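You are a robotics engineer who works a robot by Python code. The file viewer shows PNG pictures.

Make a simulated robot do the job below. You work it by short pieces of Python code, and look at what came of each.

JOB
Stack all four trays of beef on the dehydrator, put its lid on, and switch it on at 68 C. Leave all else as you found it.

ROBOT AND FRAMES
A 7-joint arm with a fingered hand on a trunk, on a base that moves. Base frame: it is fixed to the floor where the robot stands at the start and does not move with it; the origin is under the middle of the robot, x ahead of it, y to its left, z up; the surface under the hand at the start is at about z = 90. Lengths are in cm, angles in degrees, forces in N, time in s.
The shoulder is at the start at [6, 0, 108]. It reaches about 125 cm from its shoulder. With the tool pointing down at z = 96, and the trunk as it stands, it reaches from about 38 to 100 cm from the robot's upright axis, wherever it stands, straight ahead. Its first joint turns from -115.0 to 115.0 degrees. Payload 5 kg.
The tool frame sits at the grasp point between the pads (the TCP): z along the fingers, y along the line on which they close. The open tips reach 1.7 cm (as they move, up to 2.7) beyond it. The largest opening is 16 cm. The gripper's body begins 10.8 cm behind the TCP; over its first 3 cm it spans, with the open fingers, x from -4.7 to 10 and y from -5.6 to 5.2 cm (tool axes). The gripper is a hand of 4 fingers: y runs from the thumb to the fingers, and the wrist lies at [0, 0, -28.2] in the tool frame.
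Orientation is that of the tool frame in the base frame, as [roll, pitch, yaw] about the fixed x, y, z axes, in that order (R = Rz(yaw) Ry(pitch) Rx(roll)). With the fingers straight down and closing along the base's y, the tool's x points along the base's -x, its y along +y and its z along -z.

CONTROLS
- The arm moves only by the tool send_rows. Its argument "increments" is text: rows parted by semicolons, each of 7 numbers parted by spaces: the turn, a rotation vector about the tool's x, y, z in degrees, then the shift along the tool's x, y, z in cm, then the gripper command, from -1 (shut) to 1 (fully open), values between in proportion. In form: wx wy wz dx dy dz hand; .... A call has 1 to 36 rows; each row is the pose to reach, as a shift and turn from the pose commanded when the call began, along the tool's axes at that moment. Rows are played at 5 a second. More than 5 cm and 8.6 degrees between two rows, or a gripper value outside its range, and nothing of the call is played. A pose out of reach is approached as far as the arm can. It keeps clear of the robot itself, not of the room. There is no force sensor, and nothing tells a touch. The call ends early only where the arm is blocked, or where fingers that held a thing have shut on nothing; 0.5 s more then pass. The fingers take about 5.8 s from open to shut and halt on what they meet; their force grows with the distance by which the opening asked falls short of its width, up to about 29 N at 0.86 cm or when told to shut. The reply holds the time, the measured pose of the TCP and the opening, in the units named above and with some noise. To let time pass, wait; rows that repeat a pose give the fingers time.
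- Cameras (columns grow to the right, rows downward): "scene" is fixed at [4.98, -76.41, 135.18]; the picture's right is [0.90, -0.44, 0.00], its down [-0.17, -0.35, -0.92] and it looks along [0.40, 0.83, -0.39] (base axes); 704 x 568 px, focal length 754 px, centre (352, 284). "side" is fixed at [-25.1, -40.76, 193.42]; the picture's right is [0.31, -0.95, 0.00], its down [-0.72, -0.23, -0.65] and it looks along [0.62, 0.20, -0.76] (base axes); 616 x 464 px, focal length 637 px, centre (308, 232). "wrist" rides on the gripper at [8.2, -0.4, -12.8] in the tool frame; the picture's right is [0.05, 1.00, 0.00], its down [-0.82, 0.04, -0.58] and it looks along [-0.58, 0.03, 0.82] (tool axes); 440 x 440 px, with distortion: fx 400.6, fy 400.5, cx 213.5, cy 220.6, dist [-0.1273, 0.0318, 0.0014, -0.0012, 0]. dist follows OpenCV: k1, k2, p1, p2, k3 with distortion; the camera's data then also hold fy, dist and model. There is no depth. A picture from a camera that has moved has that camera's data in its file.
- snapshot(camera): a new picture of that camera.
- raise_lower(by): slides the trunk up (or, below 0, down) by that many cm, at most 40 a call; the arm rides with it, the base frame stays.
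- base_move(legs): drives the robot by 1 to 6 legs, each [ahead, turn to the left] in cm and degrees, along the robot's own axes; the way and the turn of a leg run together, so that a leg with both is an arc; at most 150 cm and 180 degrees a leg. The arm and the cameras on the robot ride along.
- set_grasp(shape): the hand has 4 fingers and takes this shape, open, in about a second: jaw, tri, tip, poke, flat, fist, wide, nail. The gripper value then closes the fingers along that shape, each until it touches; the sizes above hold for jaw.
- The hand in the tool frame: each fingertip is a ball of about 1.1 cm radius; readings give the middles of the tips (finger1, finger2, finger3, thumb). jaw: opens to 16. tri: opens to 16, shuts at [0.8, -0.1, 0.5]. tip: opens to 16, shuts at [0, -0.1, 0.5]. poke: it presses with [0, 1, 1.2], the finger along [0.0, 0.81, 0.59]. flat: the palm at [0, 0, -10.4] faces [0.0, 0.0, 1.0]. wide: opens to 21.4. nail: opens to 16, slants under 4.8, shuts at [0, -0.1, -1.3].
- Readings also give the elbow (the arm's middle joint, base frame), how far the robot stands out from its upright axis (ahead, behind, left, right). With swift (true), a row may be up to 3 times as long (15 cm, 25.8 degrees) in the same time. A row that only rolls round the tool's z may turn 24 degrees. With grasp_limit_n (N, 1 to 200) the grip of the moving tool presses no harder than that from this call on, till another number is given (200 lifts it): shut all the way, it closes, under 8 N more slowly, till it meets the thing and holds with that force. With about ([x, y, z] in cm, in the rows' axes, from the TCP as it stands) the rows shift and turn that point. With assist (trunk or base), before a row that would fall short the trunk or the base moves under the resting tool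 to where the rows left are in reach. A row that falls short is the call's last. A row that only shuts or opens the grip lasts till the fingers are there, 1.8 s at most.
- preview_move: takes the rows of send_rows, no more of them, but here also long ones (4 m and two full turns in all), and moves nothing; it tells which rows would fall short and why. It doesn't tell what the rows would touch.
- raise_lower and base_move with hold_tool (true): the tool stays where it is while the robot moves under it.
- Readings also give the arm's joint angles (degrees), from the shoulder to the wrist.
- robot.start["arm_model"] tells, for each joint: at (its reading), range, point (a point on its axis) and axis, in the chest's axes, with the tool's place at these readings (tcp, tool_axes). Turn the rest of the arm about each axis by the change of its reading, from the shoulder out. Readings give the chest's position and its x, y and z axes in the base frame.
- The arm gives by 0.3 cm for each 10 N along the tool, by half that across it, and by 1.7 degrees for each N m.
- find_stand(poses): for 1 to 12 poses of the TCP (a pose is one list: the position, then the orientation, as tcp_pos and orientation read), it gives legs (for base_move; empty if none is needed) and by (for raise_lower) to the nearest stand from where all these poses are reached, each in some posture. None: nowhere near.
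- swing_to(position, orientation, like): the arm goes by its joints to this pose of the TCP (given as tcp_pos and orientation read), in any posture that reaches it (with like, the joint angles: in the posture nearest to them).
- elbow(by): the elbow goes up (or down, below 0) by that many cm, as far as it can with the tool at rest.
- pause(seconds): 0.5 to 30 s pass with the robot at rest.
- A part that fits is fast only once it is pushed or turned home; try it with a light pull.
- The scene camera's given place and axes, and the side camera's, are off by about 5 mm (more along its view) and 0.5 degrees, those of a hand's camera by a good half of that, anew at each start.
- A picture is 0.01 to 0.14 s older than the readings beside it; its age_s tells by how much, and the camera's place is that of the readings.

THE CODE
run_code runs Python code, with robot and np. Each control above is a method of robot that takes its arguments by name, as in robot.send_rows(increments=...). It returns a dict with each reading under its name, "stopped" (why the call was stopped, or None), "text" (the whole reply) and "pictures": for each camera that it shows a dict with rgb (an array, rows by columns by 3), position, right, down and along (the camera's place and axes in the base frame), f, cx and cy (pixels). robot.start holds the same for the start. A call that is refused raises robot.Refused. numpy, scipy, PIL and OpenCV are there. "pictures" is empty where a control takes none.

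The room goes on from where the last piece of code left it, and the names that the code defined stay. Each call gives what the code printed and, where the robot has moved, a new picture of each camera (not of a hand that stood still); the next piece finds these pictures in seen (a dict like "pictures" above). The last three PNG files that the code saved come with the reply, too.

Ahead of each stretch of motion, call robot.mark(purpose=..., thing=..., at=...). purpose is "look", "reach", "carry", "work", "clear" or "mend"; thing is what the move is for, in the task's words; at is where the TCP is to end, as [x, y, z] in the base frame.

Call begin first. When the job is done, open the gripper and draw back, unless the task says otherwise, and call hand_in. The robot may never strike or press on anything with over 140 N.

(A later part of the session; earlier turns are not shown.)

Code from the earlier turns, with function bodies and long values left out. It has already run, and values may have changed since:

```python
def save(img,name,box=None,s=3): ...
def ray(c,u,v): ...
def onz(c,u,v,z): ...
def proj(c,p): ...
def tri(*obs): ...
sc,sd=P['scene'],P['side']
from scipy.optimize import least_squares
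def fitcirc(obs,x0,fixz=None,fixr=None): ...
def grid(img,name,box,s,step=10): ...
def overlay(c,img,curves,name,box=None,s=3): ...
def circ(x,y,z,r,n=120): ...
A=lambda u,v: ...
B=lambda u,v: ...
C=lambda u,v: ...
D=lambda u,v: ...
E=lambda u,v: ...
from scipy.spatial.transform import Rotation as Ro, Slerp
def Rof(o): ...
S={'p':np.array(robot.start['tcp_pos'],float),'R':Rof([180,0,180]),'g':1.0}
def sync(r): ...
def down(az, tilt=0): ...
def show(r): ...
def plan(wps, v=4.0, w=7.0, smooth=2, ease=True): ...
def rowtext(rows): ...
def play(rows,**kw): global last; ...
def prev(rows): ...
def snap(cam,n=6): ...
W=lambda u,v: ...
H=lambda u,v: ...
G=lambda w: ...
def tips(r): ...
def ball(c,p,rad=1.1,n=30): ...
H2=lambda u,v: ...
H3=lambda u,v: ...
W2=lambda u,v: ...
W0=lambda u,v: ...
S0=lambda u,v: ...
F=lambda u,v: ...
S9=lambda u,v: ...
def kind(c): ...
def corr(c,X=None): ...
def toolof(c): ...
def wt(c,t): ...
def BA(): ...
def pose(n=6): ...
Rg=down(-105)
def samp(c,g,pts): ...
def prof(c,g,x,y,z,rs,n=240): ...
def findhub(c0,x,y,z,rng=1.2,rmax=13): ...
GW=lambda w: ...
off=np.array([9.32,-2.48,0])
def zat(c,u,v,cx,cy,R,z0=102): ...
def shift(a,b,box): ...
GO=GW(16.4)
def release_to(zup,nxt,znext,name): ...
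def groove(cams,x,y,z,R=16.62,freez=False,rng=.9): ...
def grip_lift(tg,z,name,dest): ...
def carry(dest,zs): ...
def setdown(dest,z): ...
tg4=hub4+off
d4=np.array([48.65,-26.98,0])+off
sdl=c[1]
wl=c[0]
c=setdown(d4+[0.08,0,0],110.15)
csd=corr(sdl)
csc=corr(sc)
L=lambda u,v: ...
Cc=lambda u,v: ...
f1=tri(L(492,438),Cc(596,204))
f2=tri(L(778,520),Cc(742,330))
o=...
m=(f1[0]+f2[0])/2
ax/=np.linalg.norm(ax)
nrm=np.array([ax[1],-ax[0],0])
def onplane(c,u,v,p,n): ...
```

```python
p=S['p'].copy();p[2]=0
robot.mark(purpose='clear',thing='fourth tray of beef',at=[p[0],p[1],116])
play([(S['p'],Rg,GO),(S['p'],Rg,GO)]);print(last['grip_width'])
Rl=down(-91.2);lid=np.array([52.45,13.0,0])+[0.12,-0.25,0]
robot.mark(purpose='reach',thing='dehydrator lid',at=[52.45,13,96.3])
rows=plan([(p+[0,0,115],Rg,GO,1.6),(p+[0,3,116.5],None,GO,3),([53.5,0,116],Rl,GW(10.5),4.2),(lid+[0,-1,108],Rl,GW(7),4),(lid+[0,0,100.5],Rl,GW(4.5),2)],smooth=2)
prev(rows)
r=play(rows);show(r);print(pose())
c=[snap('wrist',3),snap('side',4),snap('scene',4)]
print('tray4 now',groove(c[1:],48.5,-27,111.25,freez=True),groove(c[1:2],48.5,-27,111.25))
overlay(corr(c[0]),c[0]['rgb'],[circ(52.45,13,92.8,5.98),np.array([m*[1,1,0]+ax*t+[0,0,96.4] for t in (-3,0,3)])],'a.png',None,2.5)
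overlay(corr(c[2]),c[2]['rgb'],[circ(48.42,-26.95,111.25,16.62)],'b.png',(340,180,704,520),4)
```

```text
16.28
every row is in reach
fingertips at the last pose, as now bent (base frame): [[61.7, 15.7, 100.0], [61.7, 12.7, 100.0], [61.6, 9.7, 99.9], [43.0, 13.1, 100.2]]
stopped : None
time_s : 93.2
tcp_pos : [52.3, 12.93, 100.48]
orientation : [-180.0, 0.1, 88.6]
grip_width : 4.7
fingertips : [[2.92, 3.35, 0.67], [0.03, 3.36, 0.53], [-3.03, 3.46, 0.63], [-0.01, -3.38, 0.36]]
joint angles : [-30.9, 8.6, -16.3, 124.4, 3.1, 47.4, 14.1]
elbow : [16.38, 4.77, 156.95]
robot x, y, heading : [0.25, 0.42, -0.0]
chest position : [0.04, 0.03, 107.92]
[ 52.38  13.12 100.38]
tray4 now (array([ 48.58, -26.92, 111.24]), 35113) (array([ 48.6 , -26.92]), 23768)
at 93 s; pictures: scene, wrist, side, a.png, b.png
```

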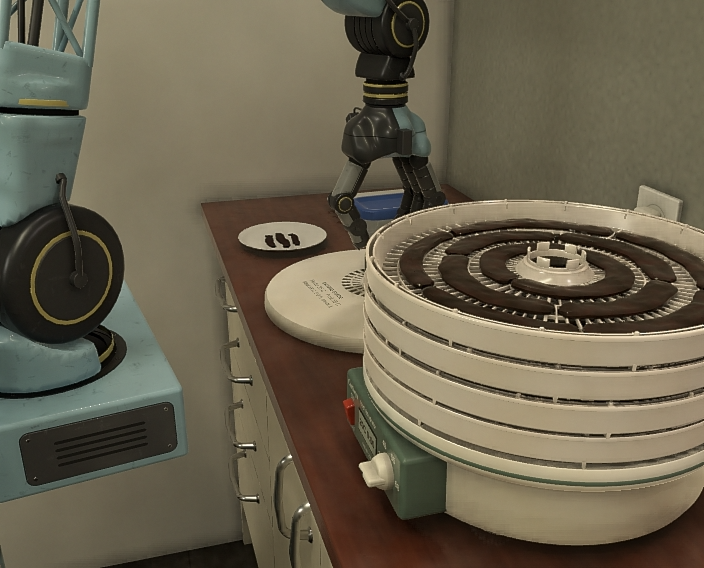

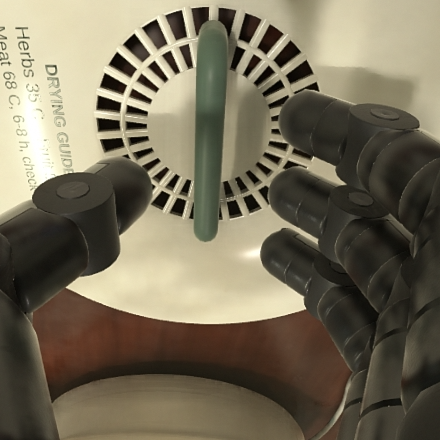

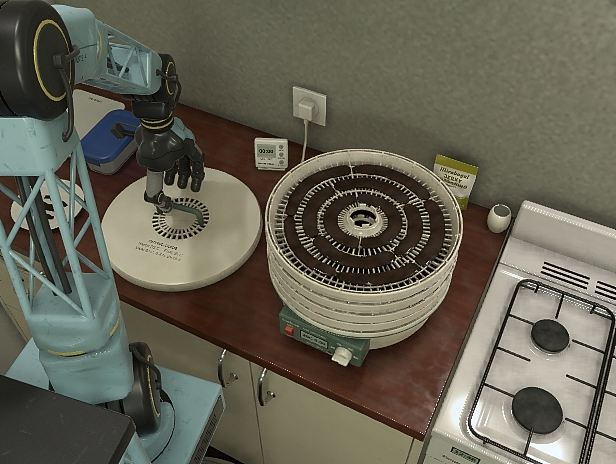

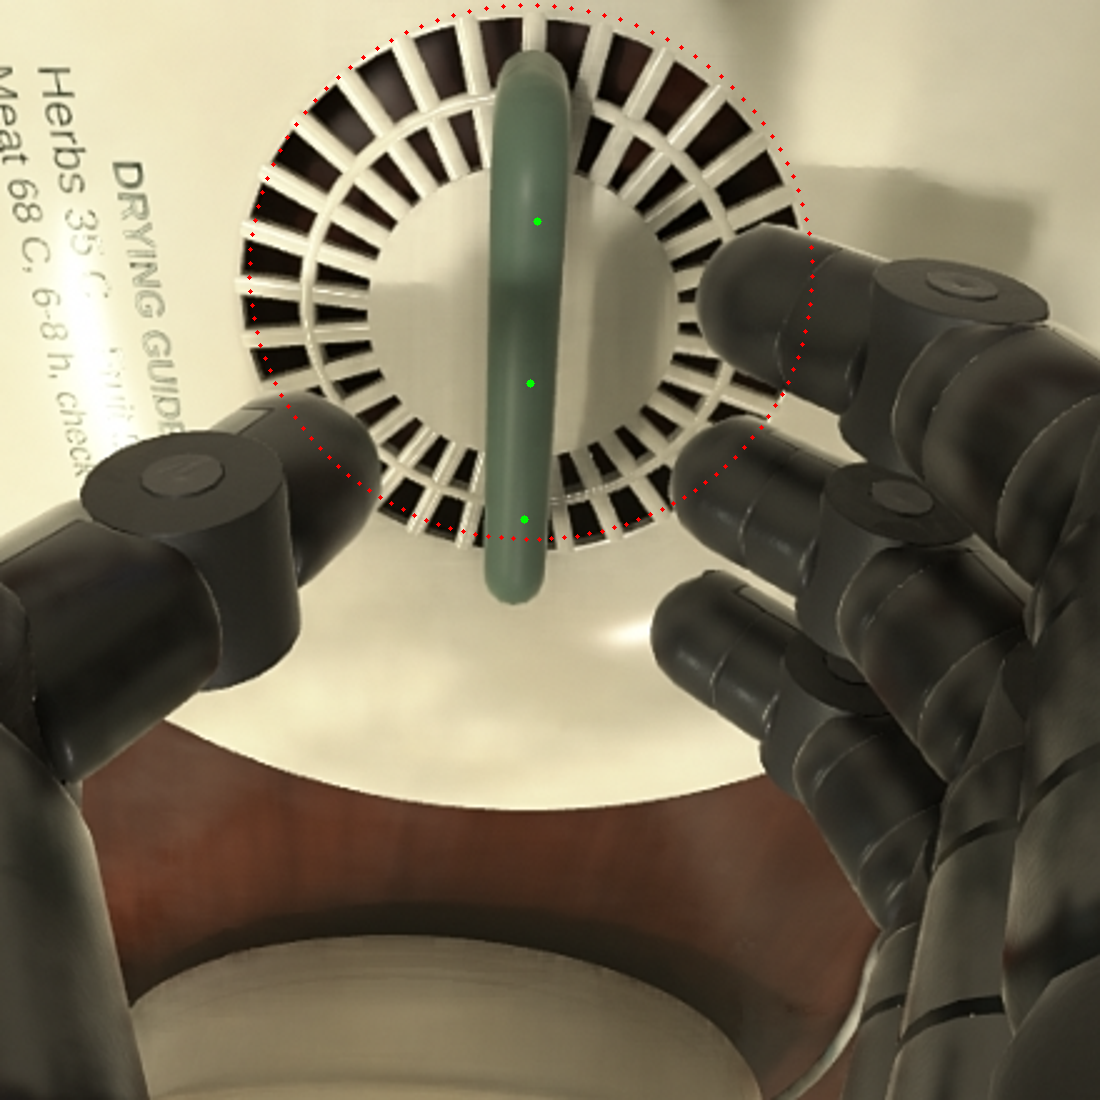

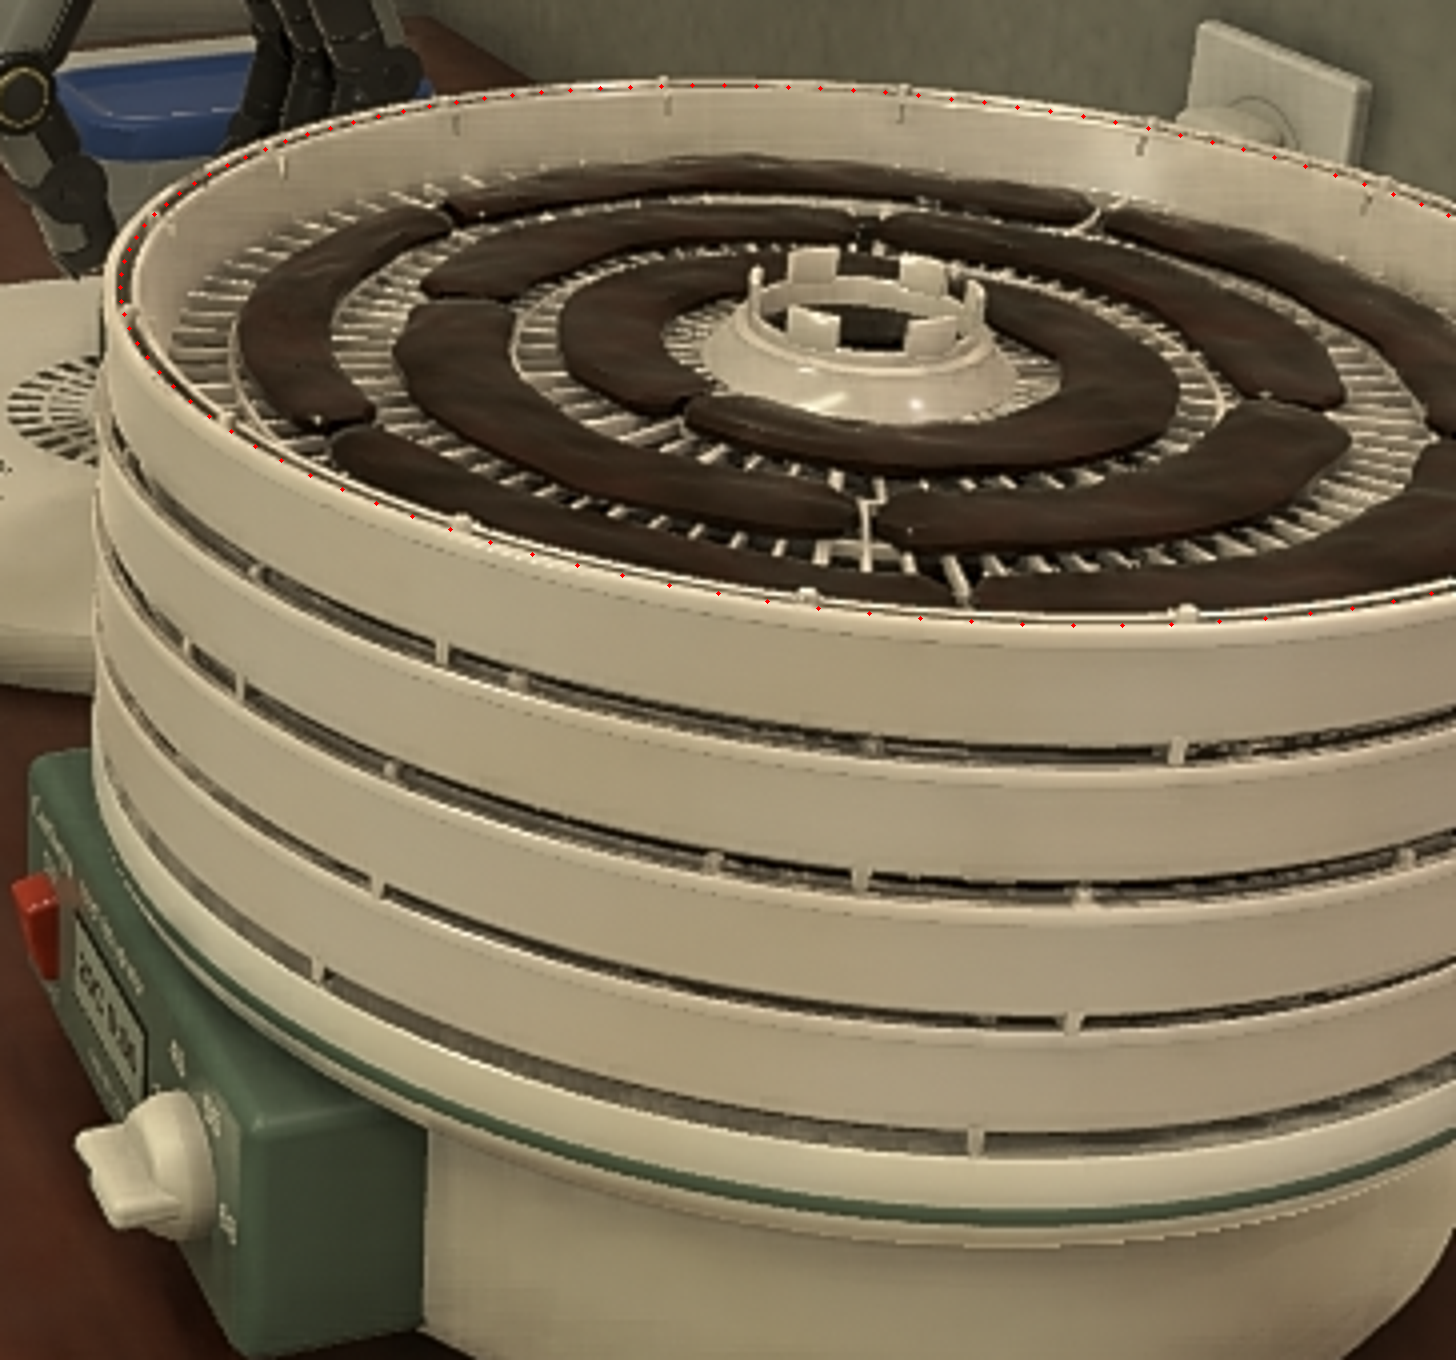

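```python
lid=np.array([52.5,12.58,0])
rows=plan([(lid+[0,0,96.45],Rl,GW(3.6),1.4)],smooth=1)
play(rows+[rows[-1],(rows[-1][0],Rl,-1)]);print(last['grip_width'],last['fingertips']);pg=pose();print(pg)
wa=snap('wrist',3)
robot.mark(purpose='carry',thing='dehydrator lid',at=[48.6,-26.9,117])
r=play(plan([(lid+[0,0,99.5],Rl,None,0.9)],smooth=1));show(r);print(pose())
wb=snap('wrist',3);print('slip px',shift(wa,wb,(100,0,330,140)),shift(wa,wb,(100,260,330,400)))
```

```text
0.28 [[3.02, 0.24, 0.39], [0.04, 1.13, 0.48], [-2.99, 0.5, 0.34], [0.06, -0.59, 0.03]]
[52.27 12.85 96.39]
stopped : None
time_s : 99.2
tcp_pos : [52.36, 12.71, 99.59]
orientation : [-180.0, 0.1, 88.6]
grip_width : 0.0
fingertips : [[3.04, 0.28, 0.35], [0.0, 1.09, 0.58], [-3.02, 0.43, 0.35], [0.06, -0.59, 0.03]]
joint angles : [-30.2, 9.2, -16.0, 125.1, 3.3, 46.2, 13.6]
elbow : [16.89, 5.07, 156.48]
robot x, y, heading : [0.25, 0.42, -0.0]
chest position : [0.06, 0.03, 107.92]
[52.32 12.79 99.55]
slip px [ 0.93 -0.44] [-1.37 -0.23]
at 99 s; pictures: scene, wrist, side
```

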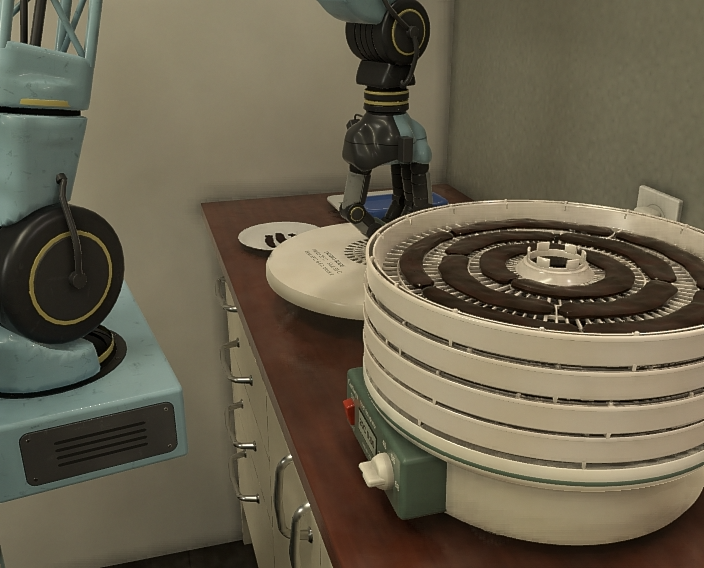

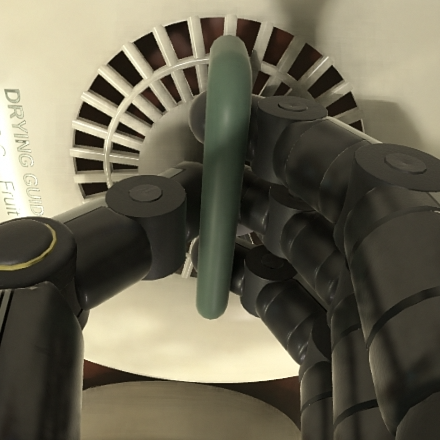

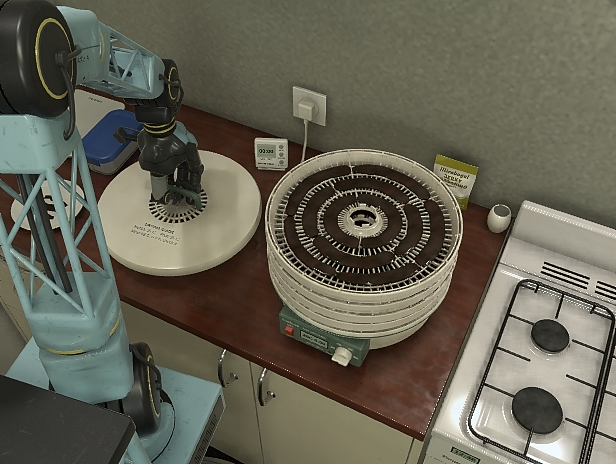

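```python
dl=np.array([48.45,-27.1,0])
rows=plan([(lid+[0,0,118.5],Rl,None,2.3),(lid+(dl-lid)*.1+[0,0,122],None,None,2.3),(lid+(dl-lid)*.9+[0,0,122],None,None,3.2),(dl+[0,0,121],None,None,1.8),(dl+[0,0,119.8],None,None,1)],smooth=3)
r=play(rows);show(r);p=pose();print(p)
c=[snap('wrist',3),snap('side',4),snap('scene',4)]
dz=p[2]-96.39
cv=[circ(48.58,-26.92,92.8+dz,5.98,60),circ(48.58,-26.92,92.04+dz,16.73),circ(48.58,-26.92,89.92+dz,17.1)]
overlay(corr(c[1]),c[1]['rgb'],cv,'a.png',(250,110,480,340),6)
overlay(corr(c[2]),c[2]['rgb'],cv,'b.png',(340,110,704,400),4)
```

```text
stopped : None
time_s : 105.3
tcp_pos : [48.33, -26.91, 119.94]
orientation : [-180.0, 0.1, 88.6]
grip_width : 0.0
fingertips : [[3.04, 0.28, 0.35], [0.0, 1.09, 0.58], [-3.02, 0.43, 0.35], [0.06, -0.59, 0.03]]
joint angles : [-6.7, 0.8, -39.5, 106.8, 0.4, 72.5, -31.5]
elbow : [10.36, -2.21, 157.63]
robot x, y, heading : [0.25, 0.42, -0.0]
chest position : [0.06, 0.01, 107.92]
[ 48.3  -26.78 119.79]
at 105 s; pictures: scene, wrist, side, a.png, b.png
```

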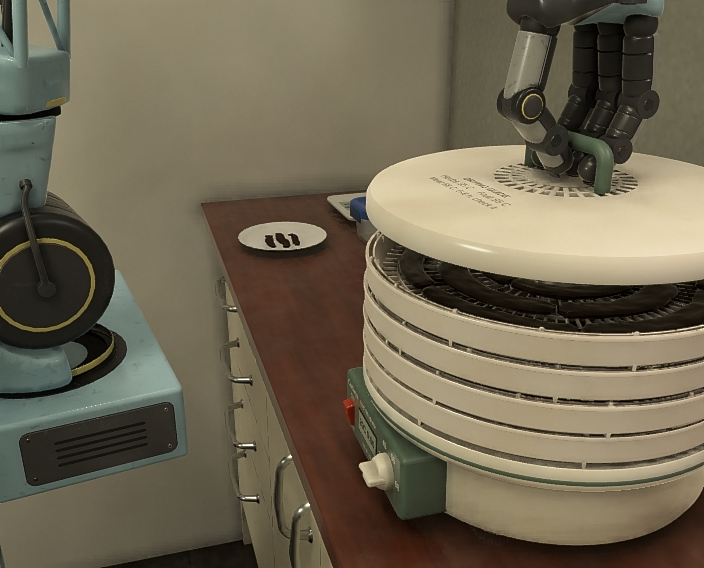

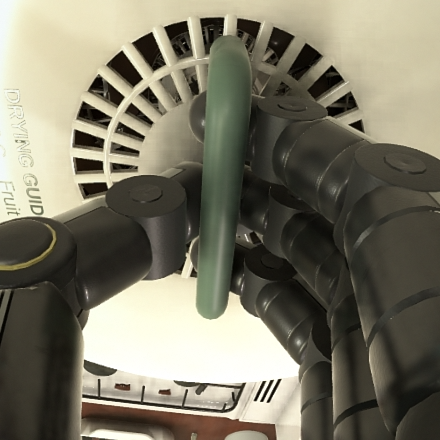

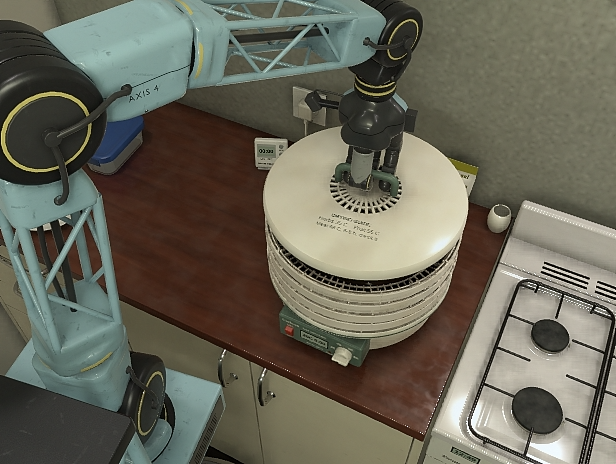

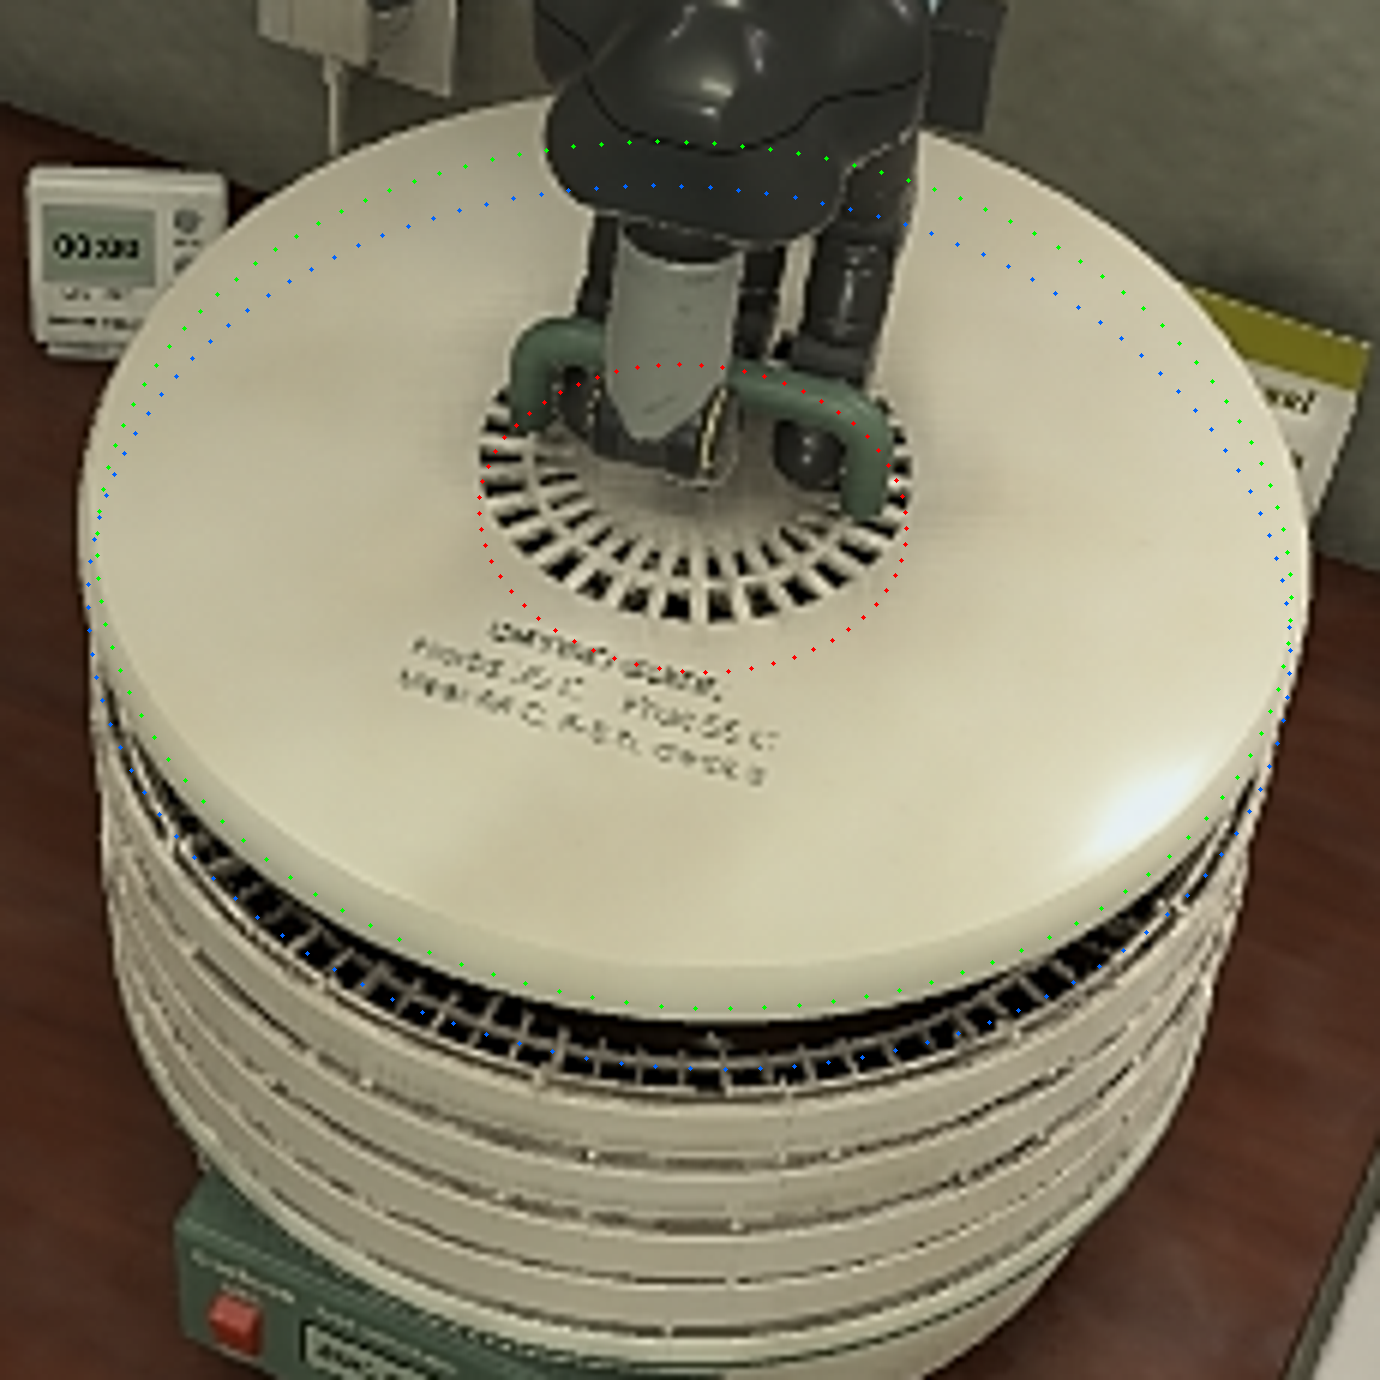

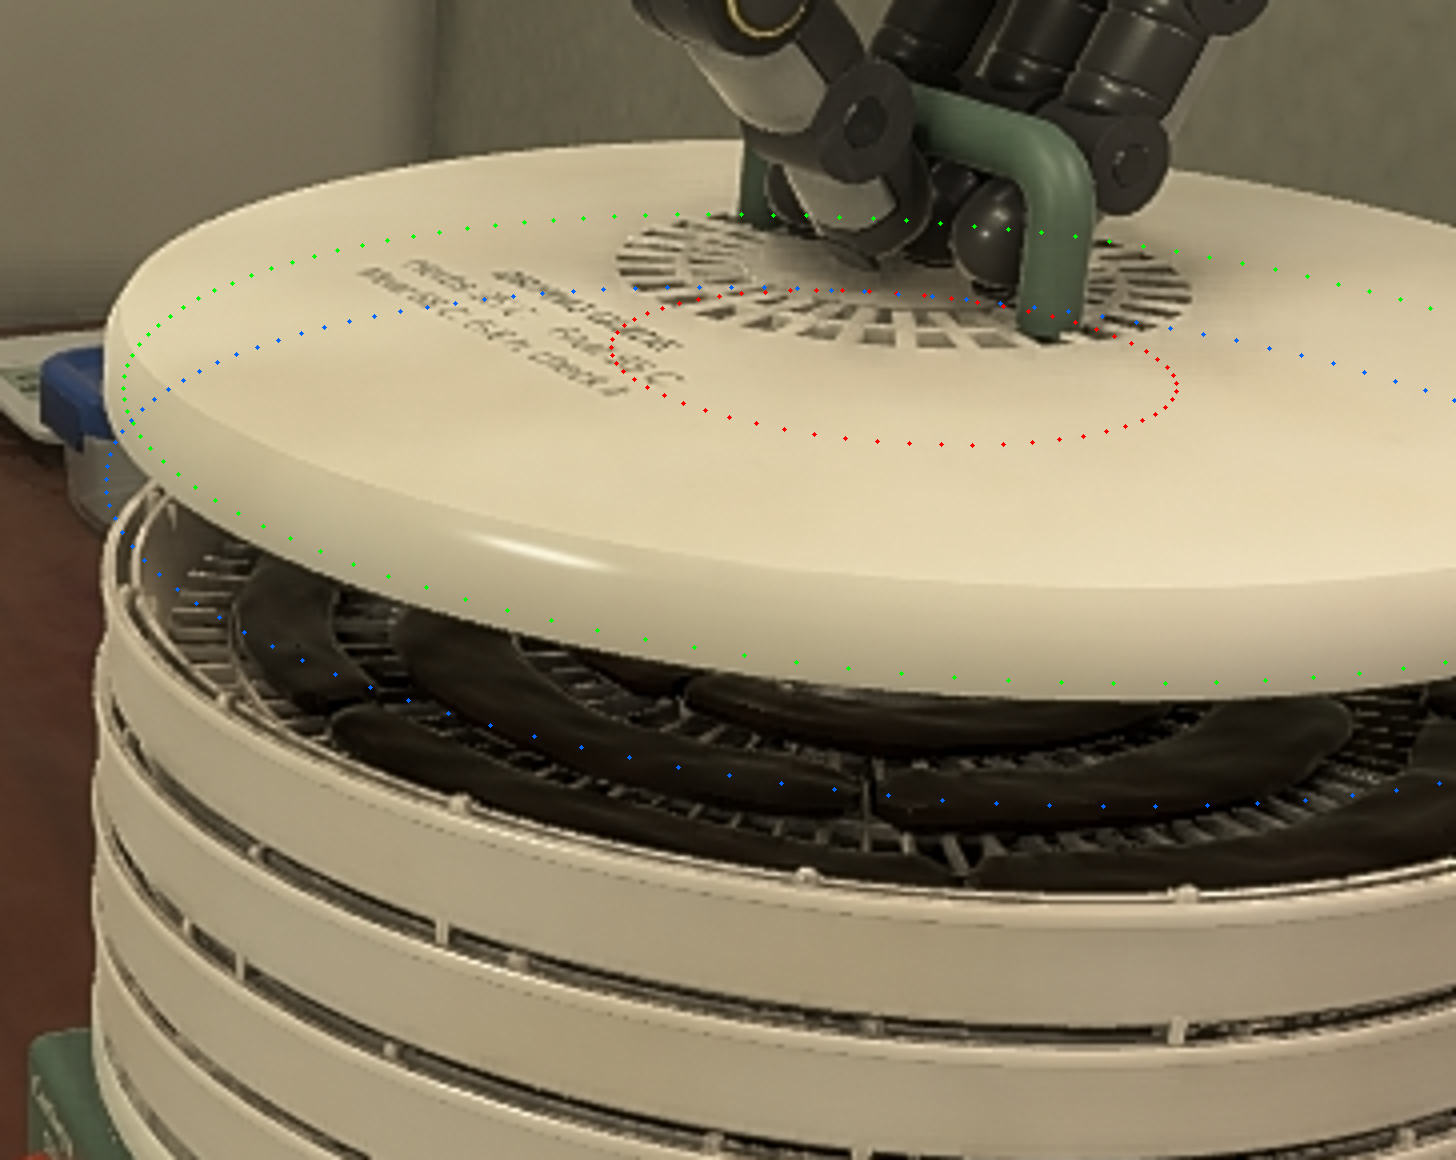

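```python
csd=corr(c[1]);csc=corr(c[2])
La=lambda u,v:(csd,250+u/6-.5,110+v/6-.5)
Lb=lambda u,v:(csc,340+u/4-.5,110+v/4-.5)
vent=[La(*p) for p in [(479,455),(520,548),(620,613),(720,622),(815,600),(880,555),(912,470)]]+[Lb(*p) for p in [(615,263),(650,298),(760,333),(930,348),(1120,338),(1192,297),(1150,255),(680,220)]]
edge=[La(*p) for p in [(540,96),(330,157),(180,270),(930,133),(1120,225),(1250,365),(720,965),(450,912),(1000,915),(220,778)]]+[Lb(*p) for p in [(700,139),(430,163),(220,222),(1200,172),(1440,222),(1130,587),(800,570),(450,507),(220,425)]]
bot=[La(*p) for p in [(720,1021),(500,994),(300,900),(170,780),(950,990),(1150,882)]]+[Lb(*p) for p in [(1150,701),(850,688),(560,643),(340,580),(180,500),(1430,678)]]
def fitlid(groups,x0):
    def res(x):
        Rm=Ro.from_rotvec([x[3],x[4],0],degrees=True);n=Rm.apply([0,0,1]);r=[]
        for ob,h,R in zip(groups,[2.88+x[5],2.12+x[6],0],[5.98,16.73+x[7],17.1+x[8]]):
            cc=x[:3]+h*n
            for q in ob: r.append(np.linalg.norm(onplane(*q,cc,n)-cc)-R)
        return np.r_[r,x[5:]*.5]
    s=least_squares(res,np.r_[x0,np.zeros(6)]);return s.x,s.fun.std()
print(fitlid([vent,edge,bot],[48.6,-26.9,115.2]))
```

```text
(array([ 48.73, -26.81, 115.35,   0.2 ,  -0.86,  -0.07,  -0.19,   0.  ,
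        -0.04]), np.float64(0.08323027444690166))
at 105 s; pictures: none, as the robot has not moved
```

```python
wb=c[0]
dl2=dl+[-0.15,-0.1,0]
r=play(plan([(dl2+[0,0,116.8],Rl,None,1.1),(dl2+[0,0,115.5],Rl,None,0.5)],smooth=1));show(r);print(pose())
c=[snap('wrist',3),snap('side',4),snap('scene',4)]
print('slip px',shift(wb,c[0],(100,0,330,140)))
cv=[circ(48.58,-26.92,111.3+2.81,5.98,60),circ(48.58,-26.92,111.3+1.93,16.73),circ(48.58,-26.92,111.3,17.06)]
overlay(corr(c[1]),c[1]['rgb'],cv,'a.png',(250,110,480,340),6)
overlay(corr(c[2]),c[2]['rgb'],cv,'b.png',(340,110,704,400),4)
```

```text
stopped : None
time_s : 106.8
tcp_pos : [48.08, -27.05, 115.73]
orientation : [179.9, 0.1, 88.6]
grip_width : 0.0
fingertips : [[2.98, 0.24, 0.39], [-0.04, 1.05, 0.52], [-3.02, 0.43, 0.35], [0.06, -0.59, 0.03]]
joint angles : [-5.9, 2.2, -39.6, 110.8, 1.3, 67.4, -32.8]
elbow : [11.48, -2.09, 157.78]
robot x, y, heading : [0.25, 0.42, -0.0]
chest position : [0.04, 0.02, 107.93]
[ 48.13 -26.95 115.89]
slip px [-1.06  0.25]
at 107 s; pictures: scene, wrist, side, a.png, b.png
```

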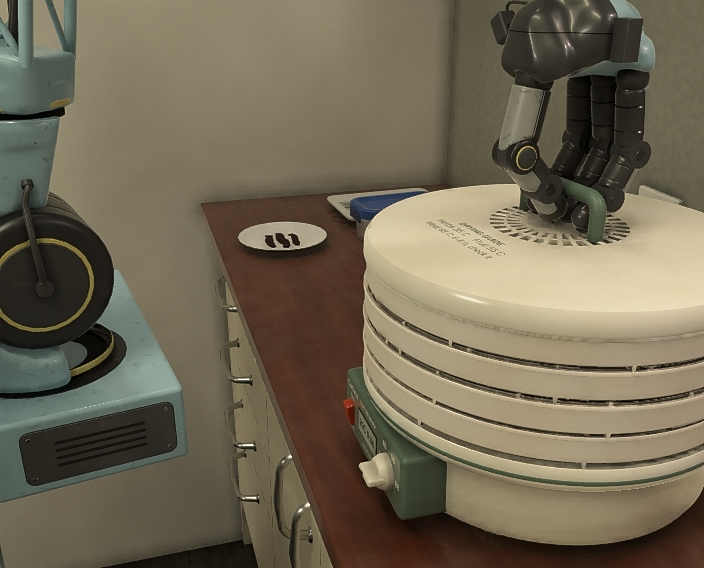

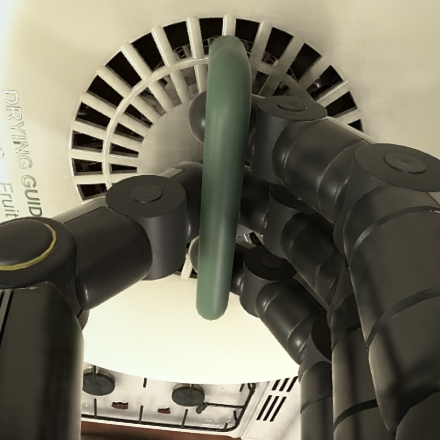

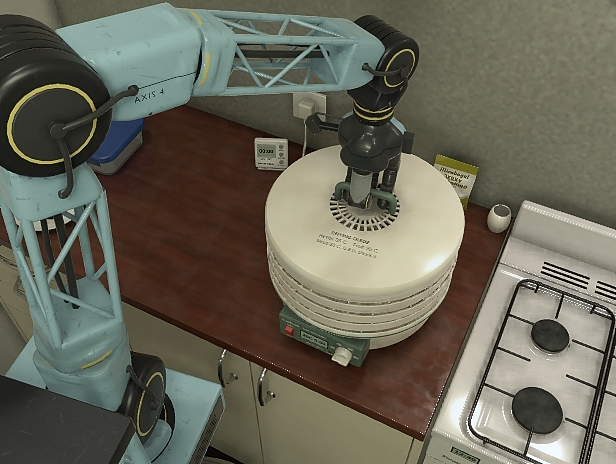

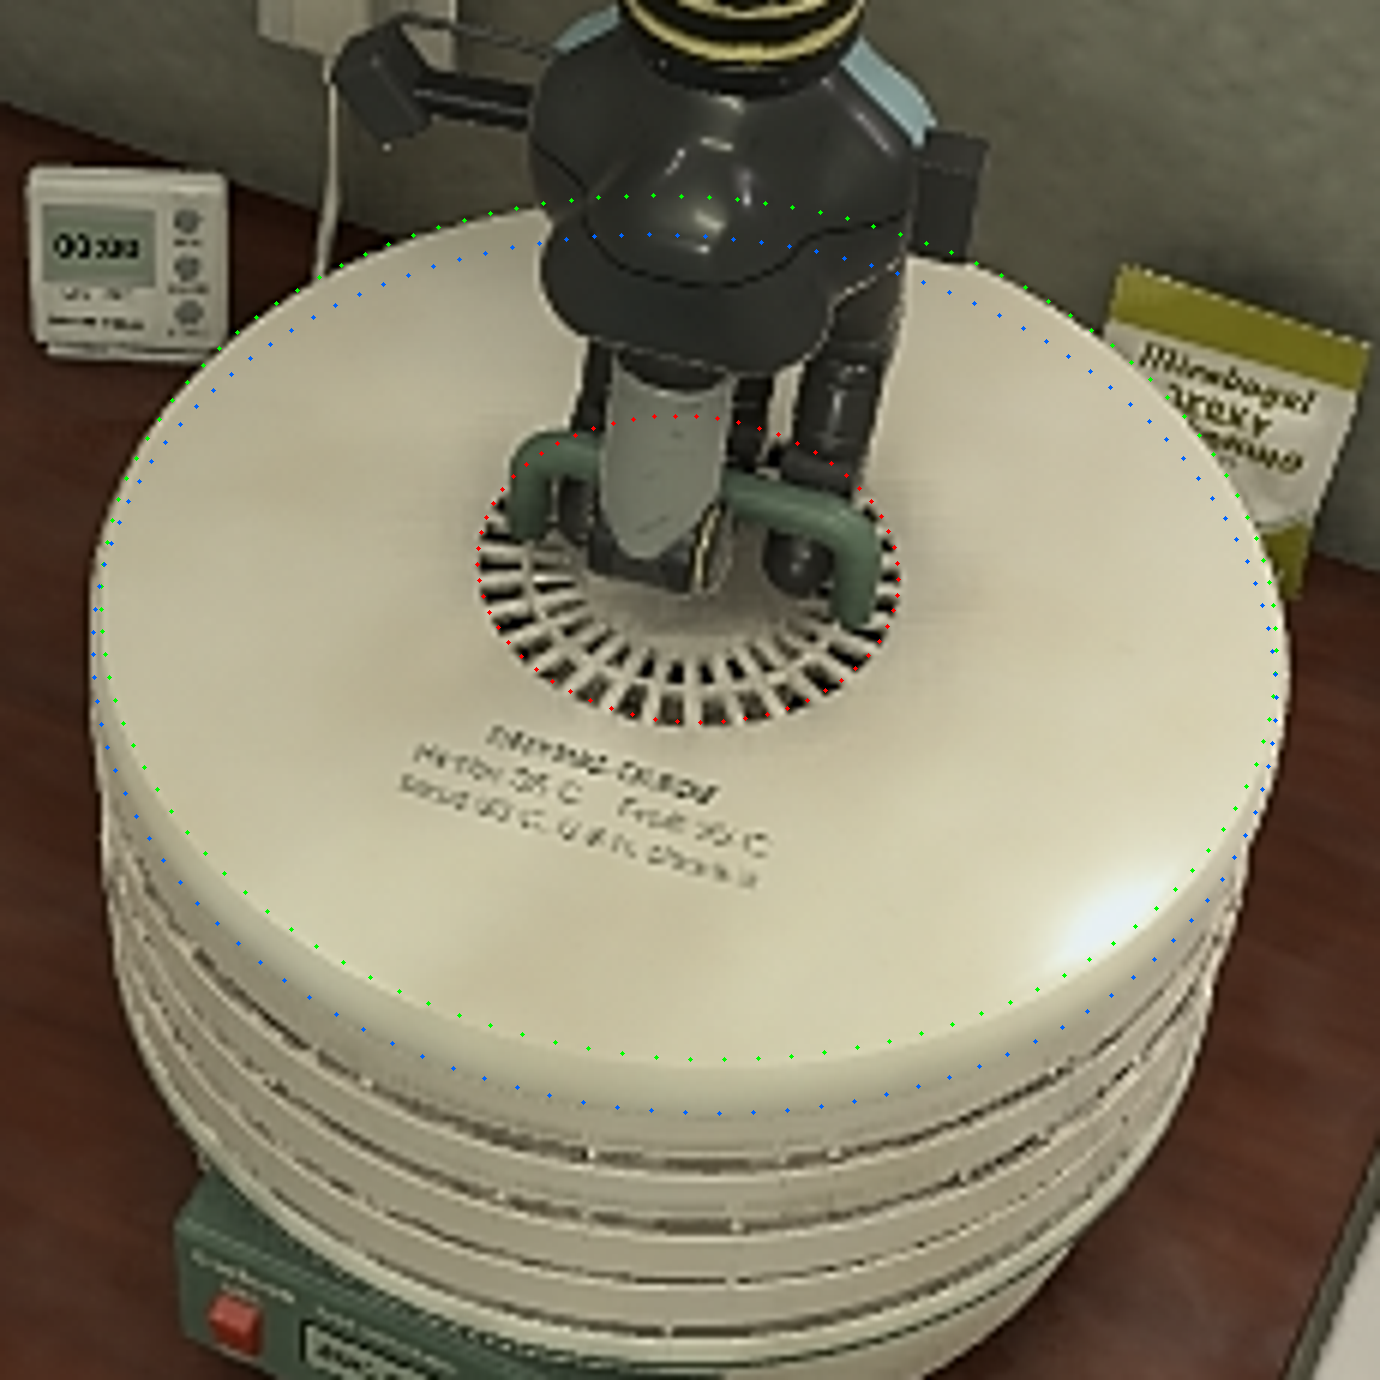

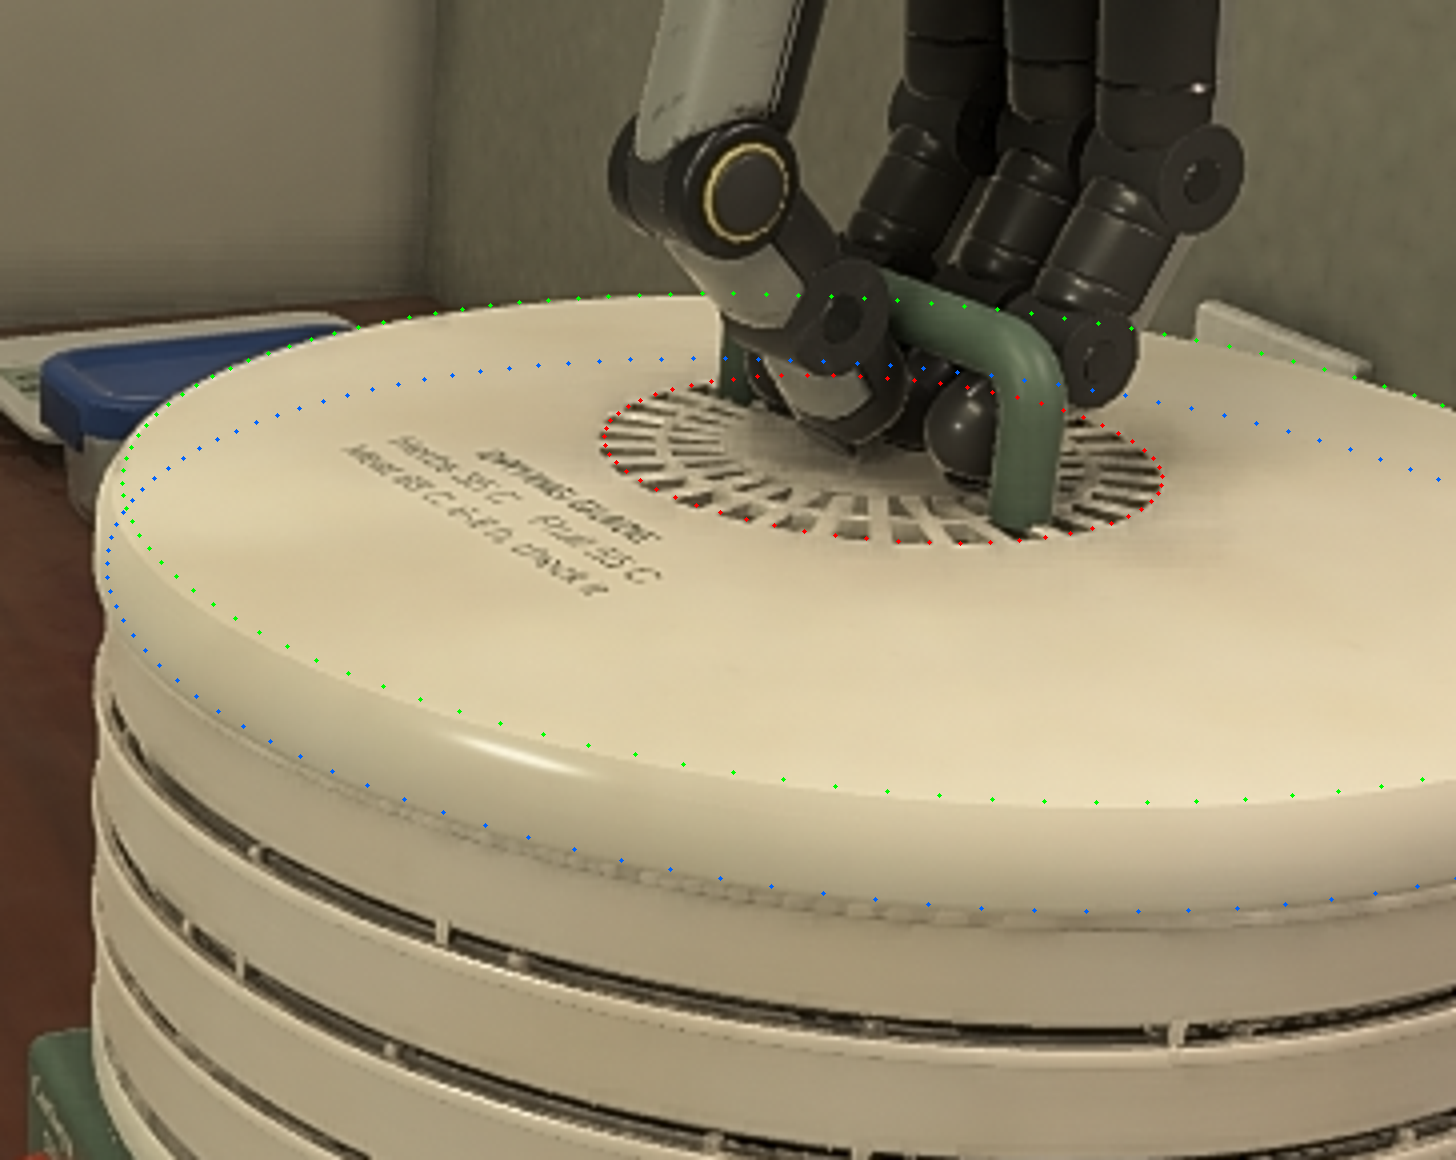

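```python
cl=c;csc=corr(cl[2]);pt,Rt=toolof(cl[0])
Lb=lambda u,v:(csc,340+u/4-.5,110+v/4-.5)
for nm,(u,v),x in [('f PIP',(1200,180),-4.1),('f DIP',(1099,360),-4.0),('f tip',(975,432),-3),('t MCP',(745,190),-1.5),('t IP',(843,318),-1.4),('f PIP edge',(1243,170),-4.1),('t MCP edge',(693,195),-1.4)]:
    q=onplane(*Lb(u,v),pt+Rt[:,0]*x,Rt[:,0]);print(nm,Rt.T@(q-pt))
csc=corr(sc);csd=corr(sd)
K=lambda u,v:(csc,330+u/8-.5,350+v/8-.5)
Aa=lambda u,v:(csd,)+A(u,v)[1:]
print('counter edge',[onz(csd,u,v,90) for u,v in [Aa(0,1083)[1:],Aa(375,1253)[1:],(423,435)]],[onz(csc,u/2.2,v/2.2,90) for u,v in [(735,1249),(600,880),(442,447)]])
sdh=snap('side',12);sch=snap('scene',12)
save(sdh['rgb'],'a.png',(272,300,377,372),14)
save(sch['rgb'],'b.png',(335,360,435,525),9)
```

```text
f PIP [-4.1   4.56 -4.8 ]
f DIP [-4.    2.6  -1.15]
f tip [-3.    0.42  0.43]
t MCP [-1.5  -4.97 -4.94]
t IP [-1.4  -2.07 -1.92]
f PIP edge [-4.1   5.7  -4.91]
t MCP edge [-1.4  -6.16 -4.92]
counter edge [array([ 27.87, -13.17,  90.  ]), array([ 25.93, -25.8 ,  90.  ]), array([ 22.29, -45.6 ,  90.  ])] [array([ 23.74, -33.  ,  90.  ]), array([28.18, -6.5 , 90.  ]), array([41.54, 72.99, 90.  ])]
at 107 s; pictures: a.png, b.png
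```

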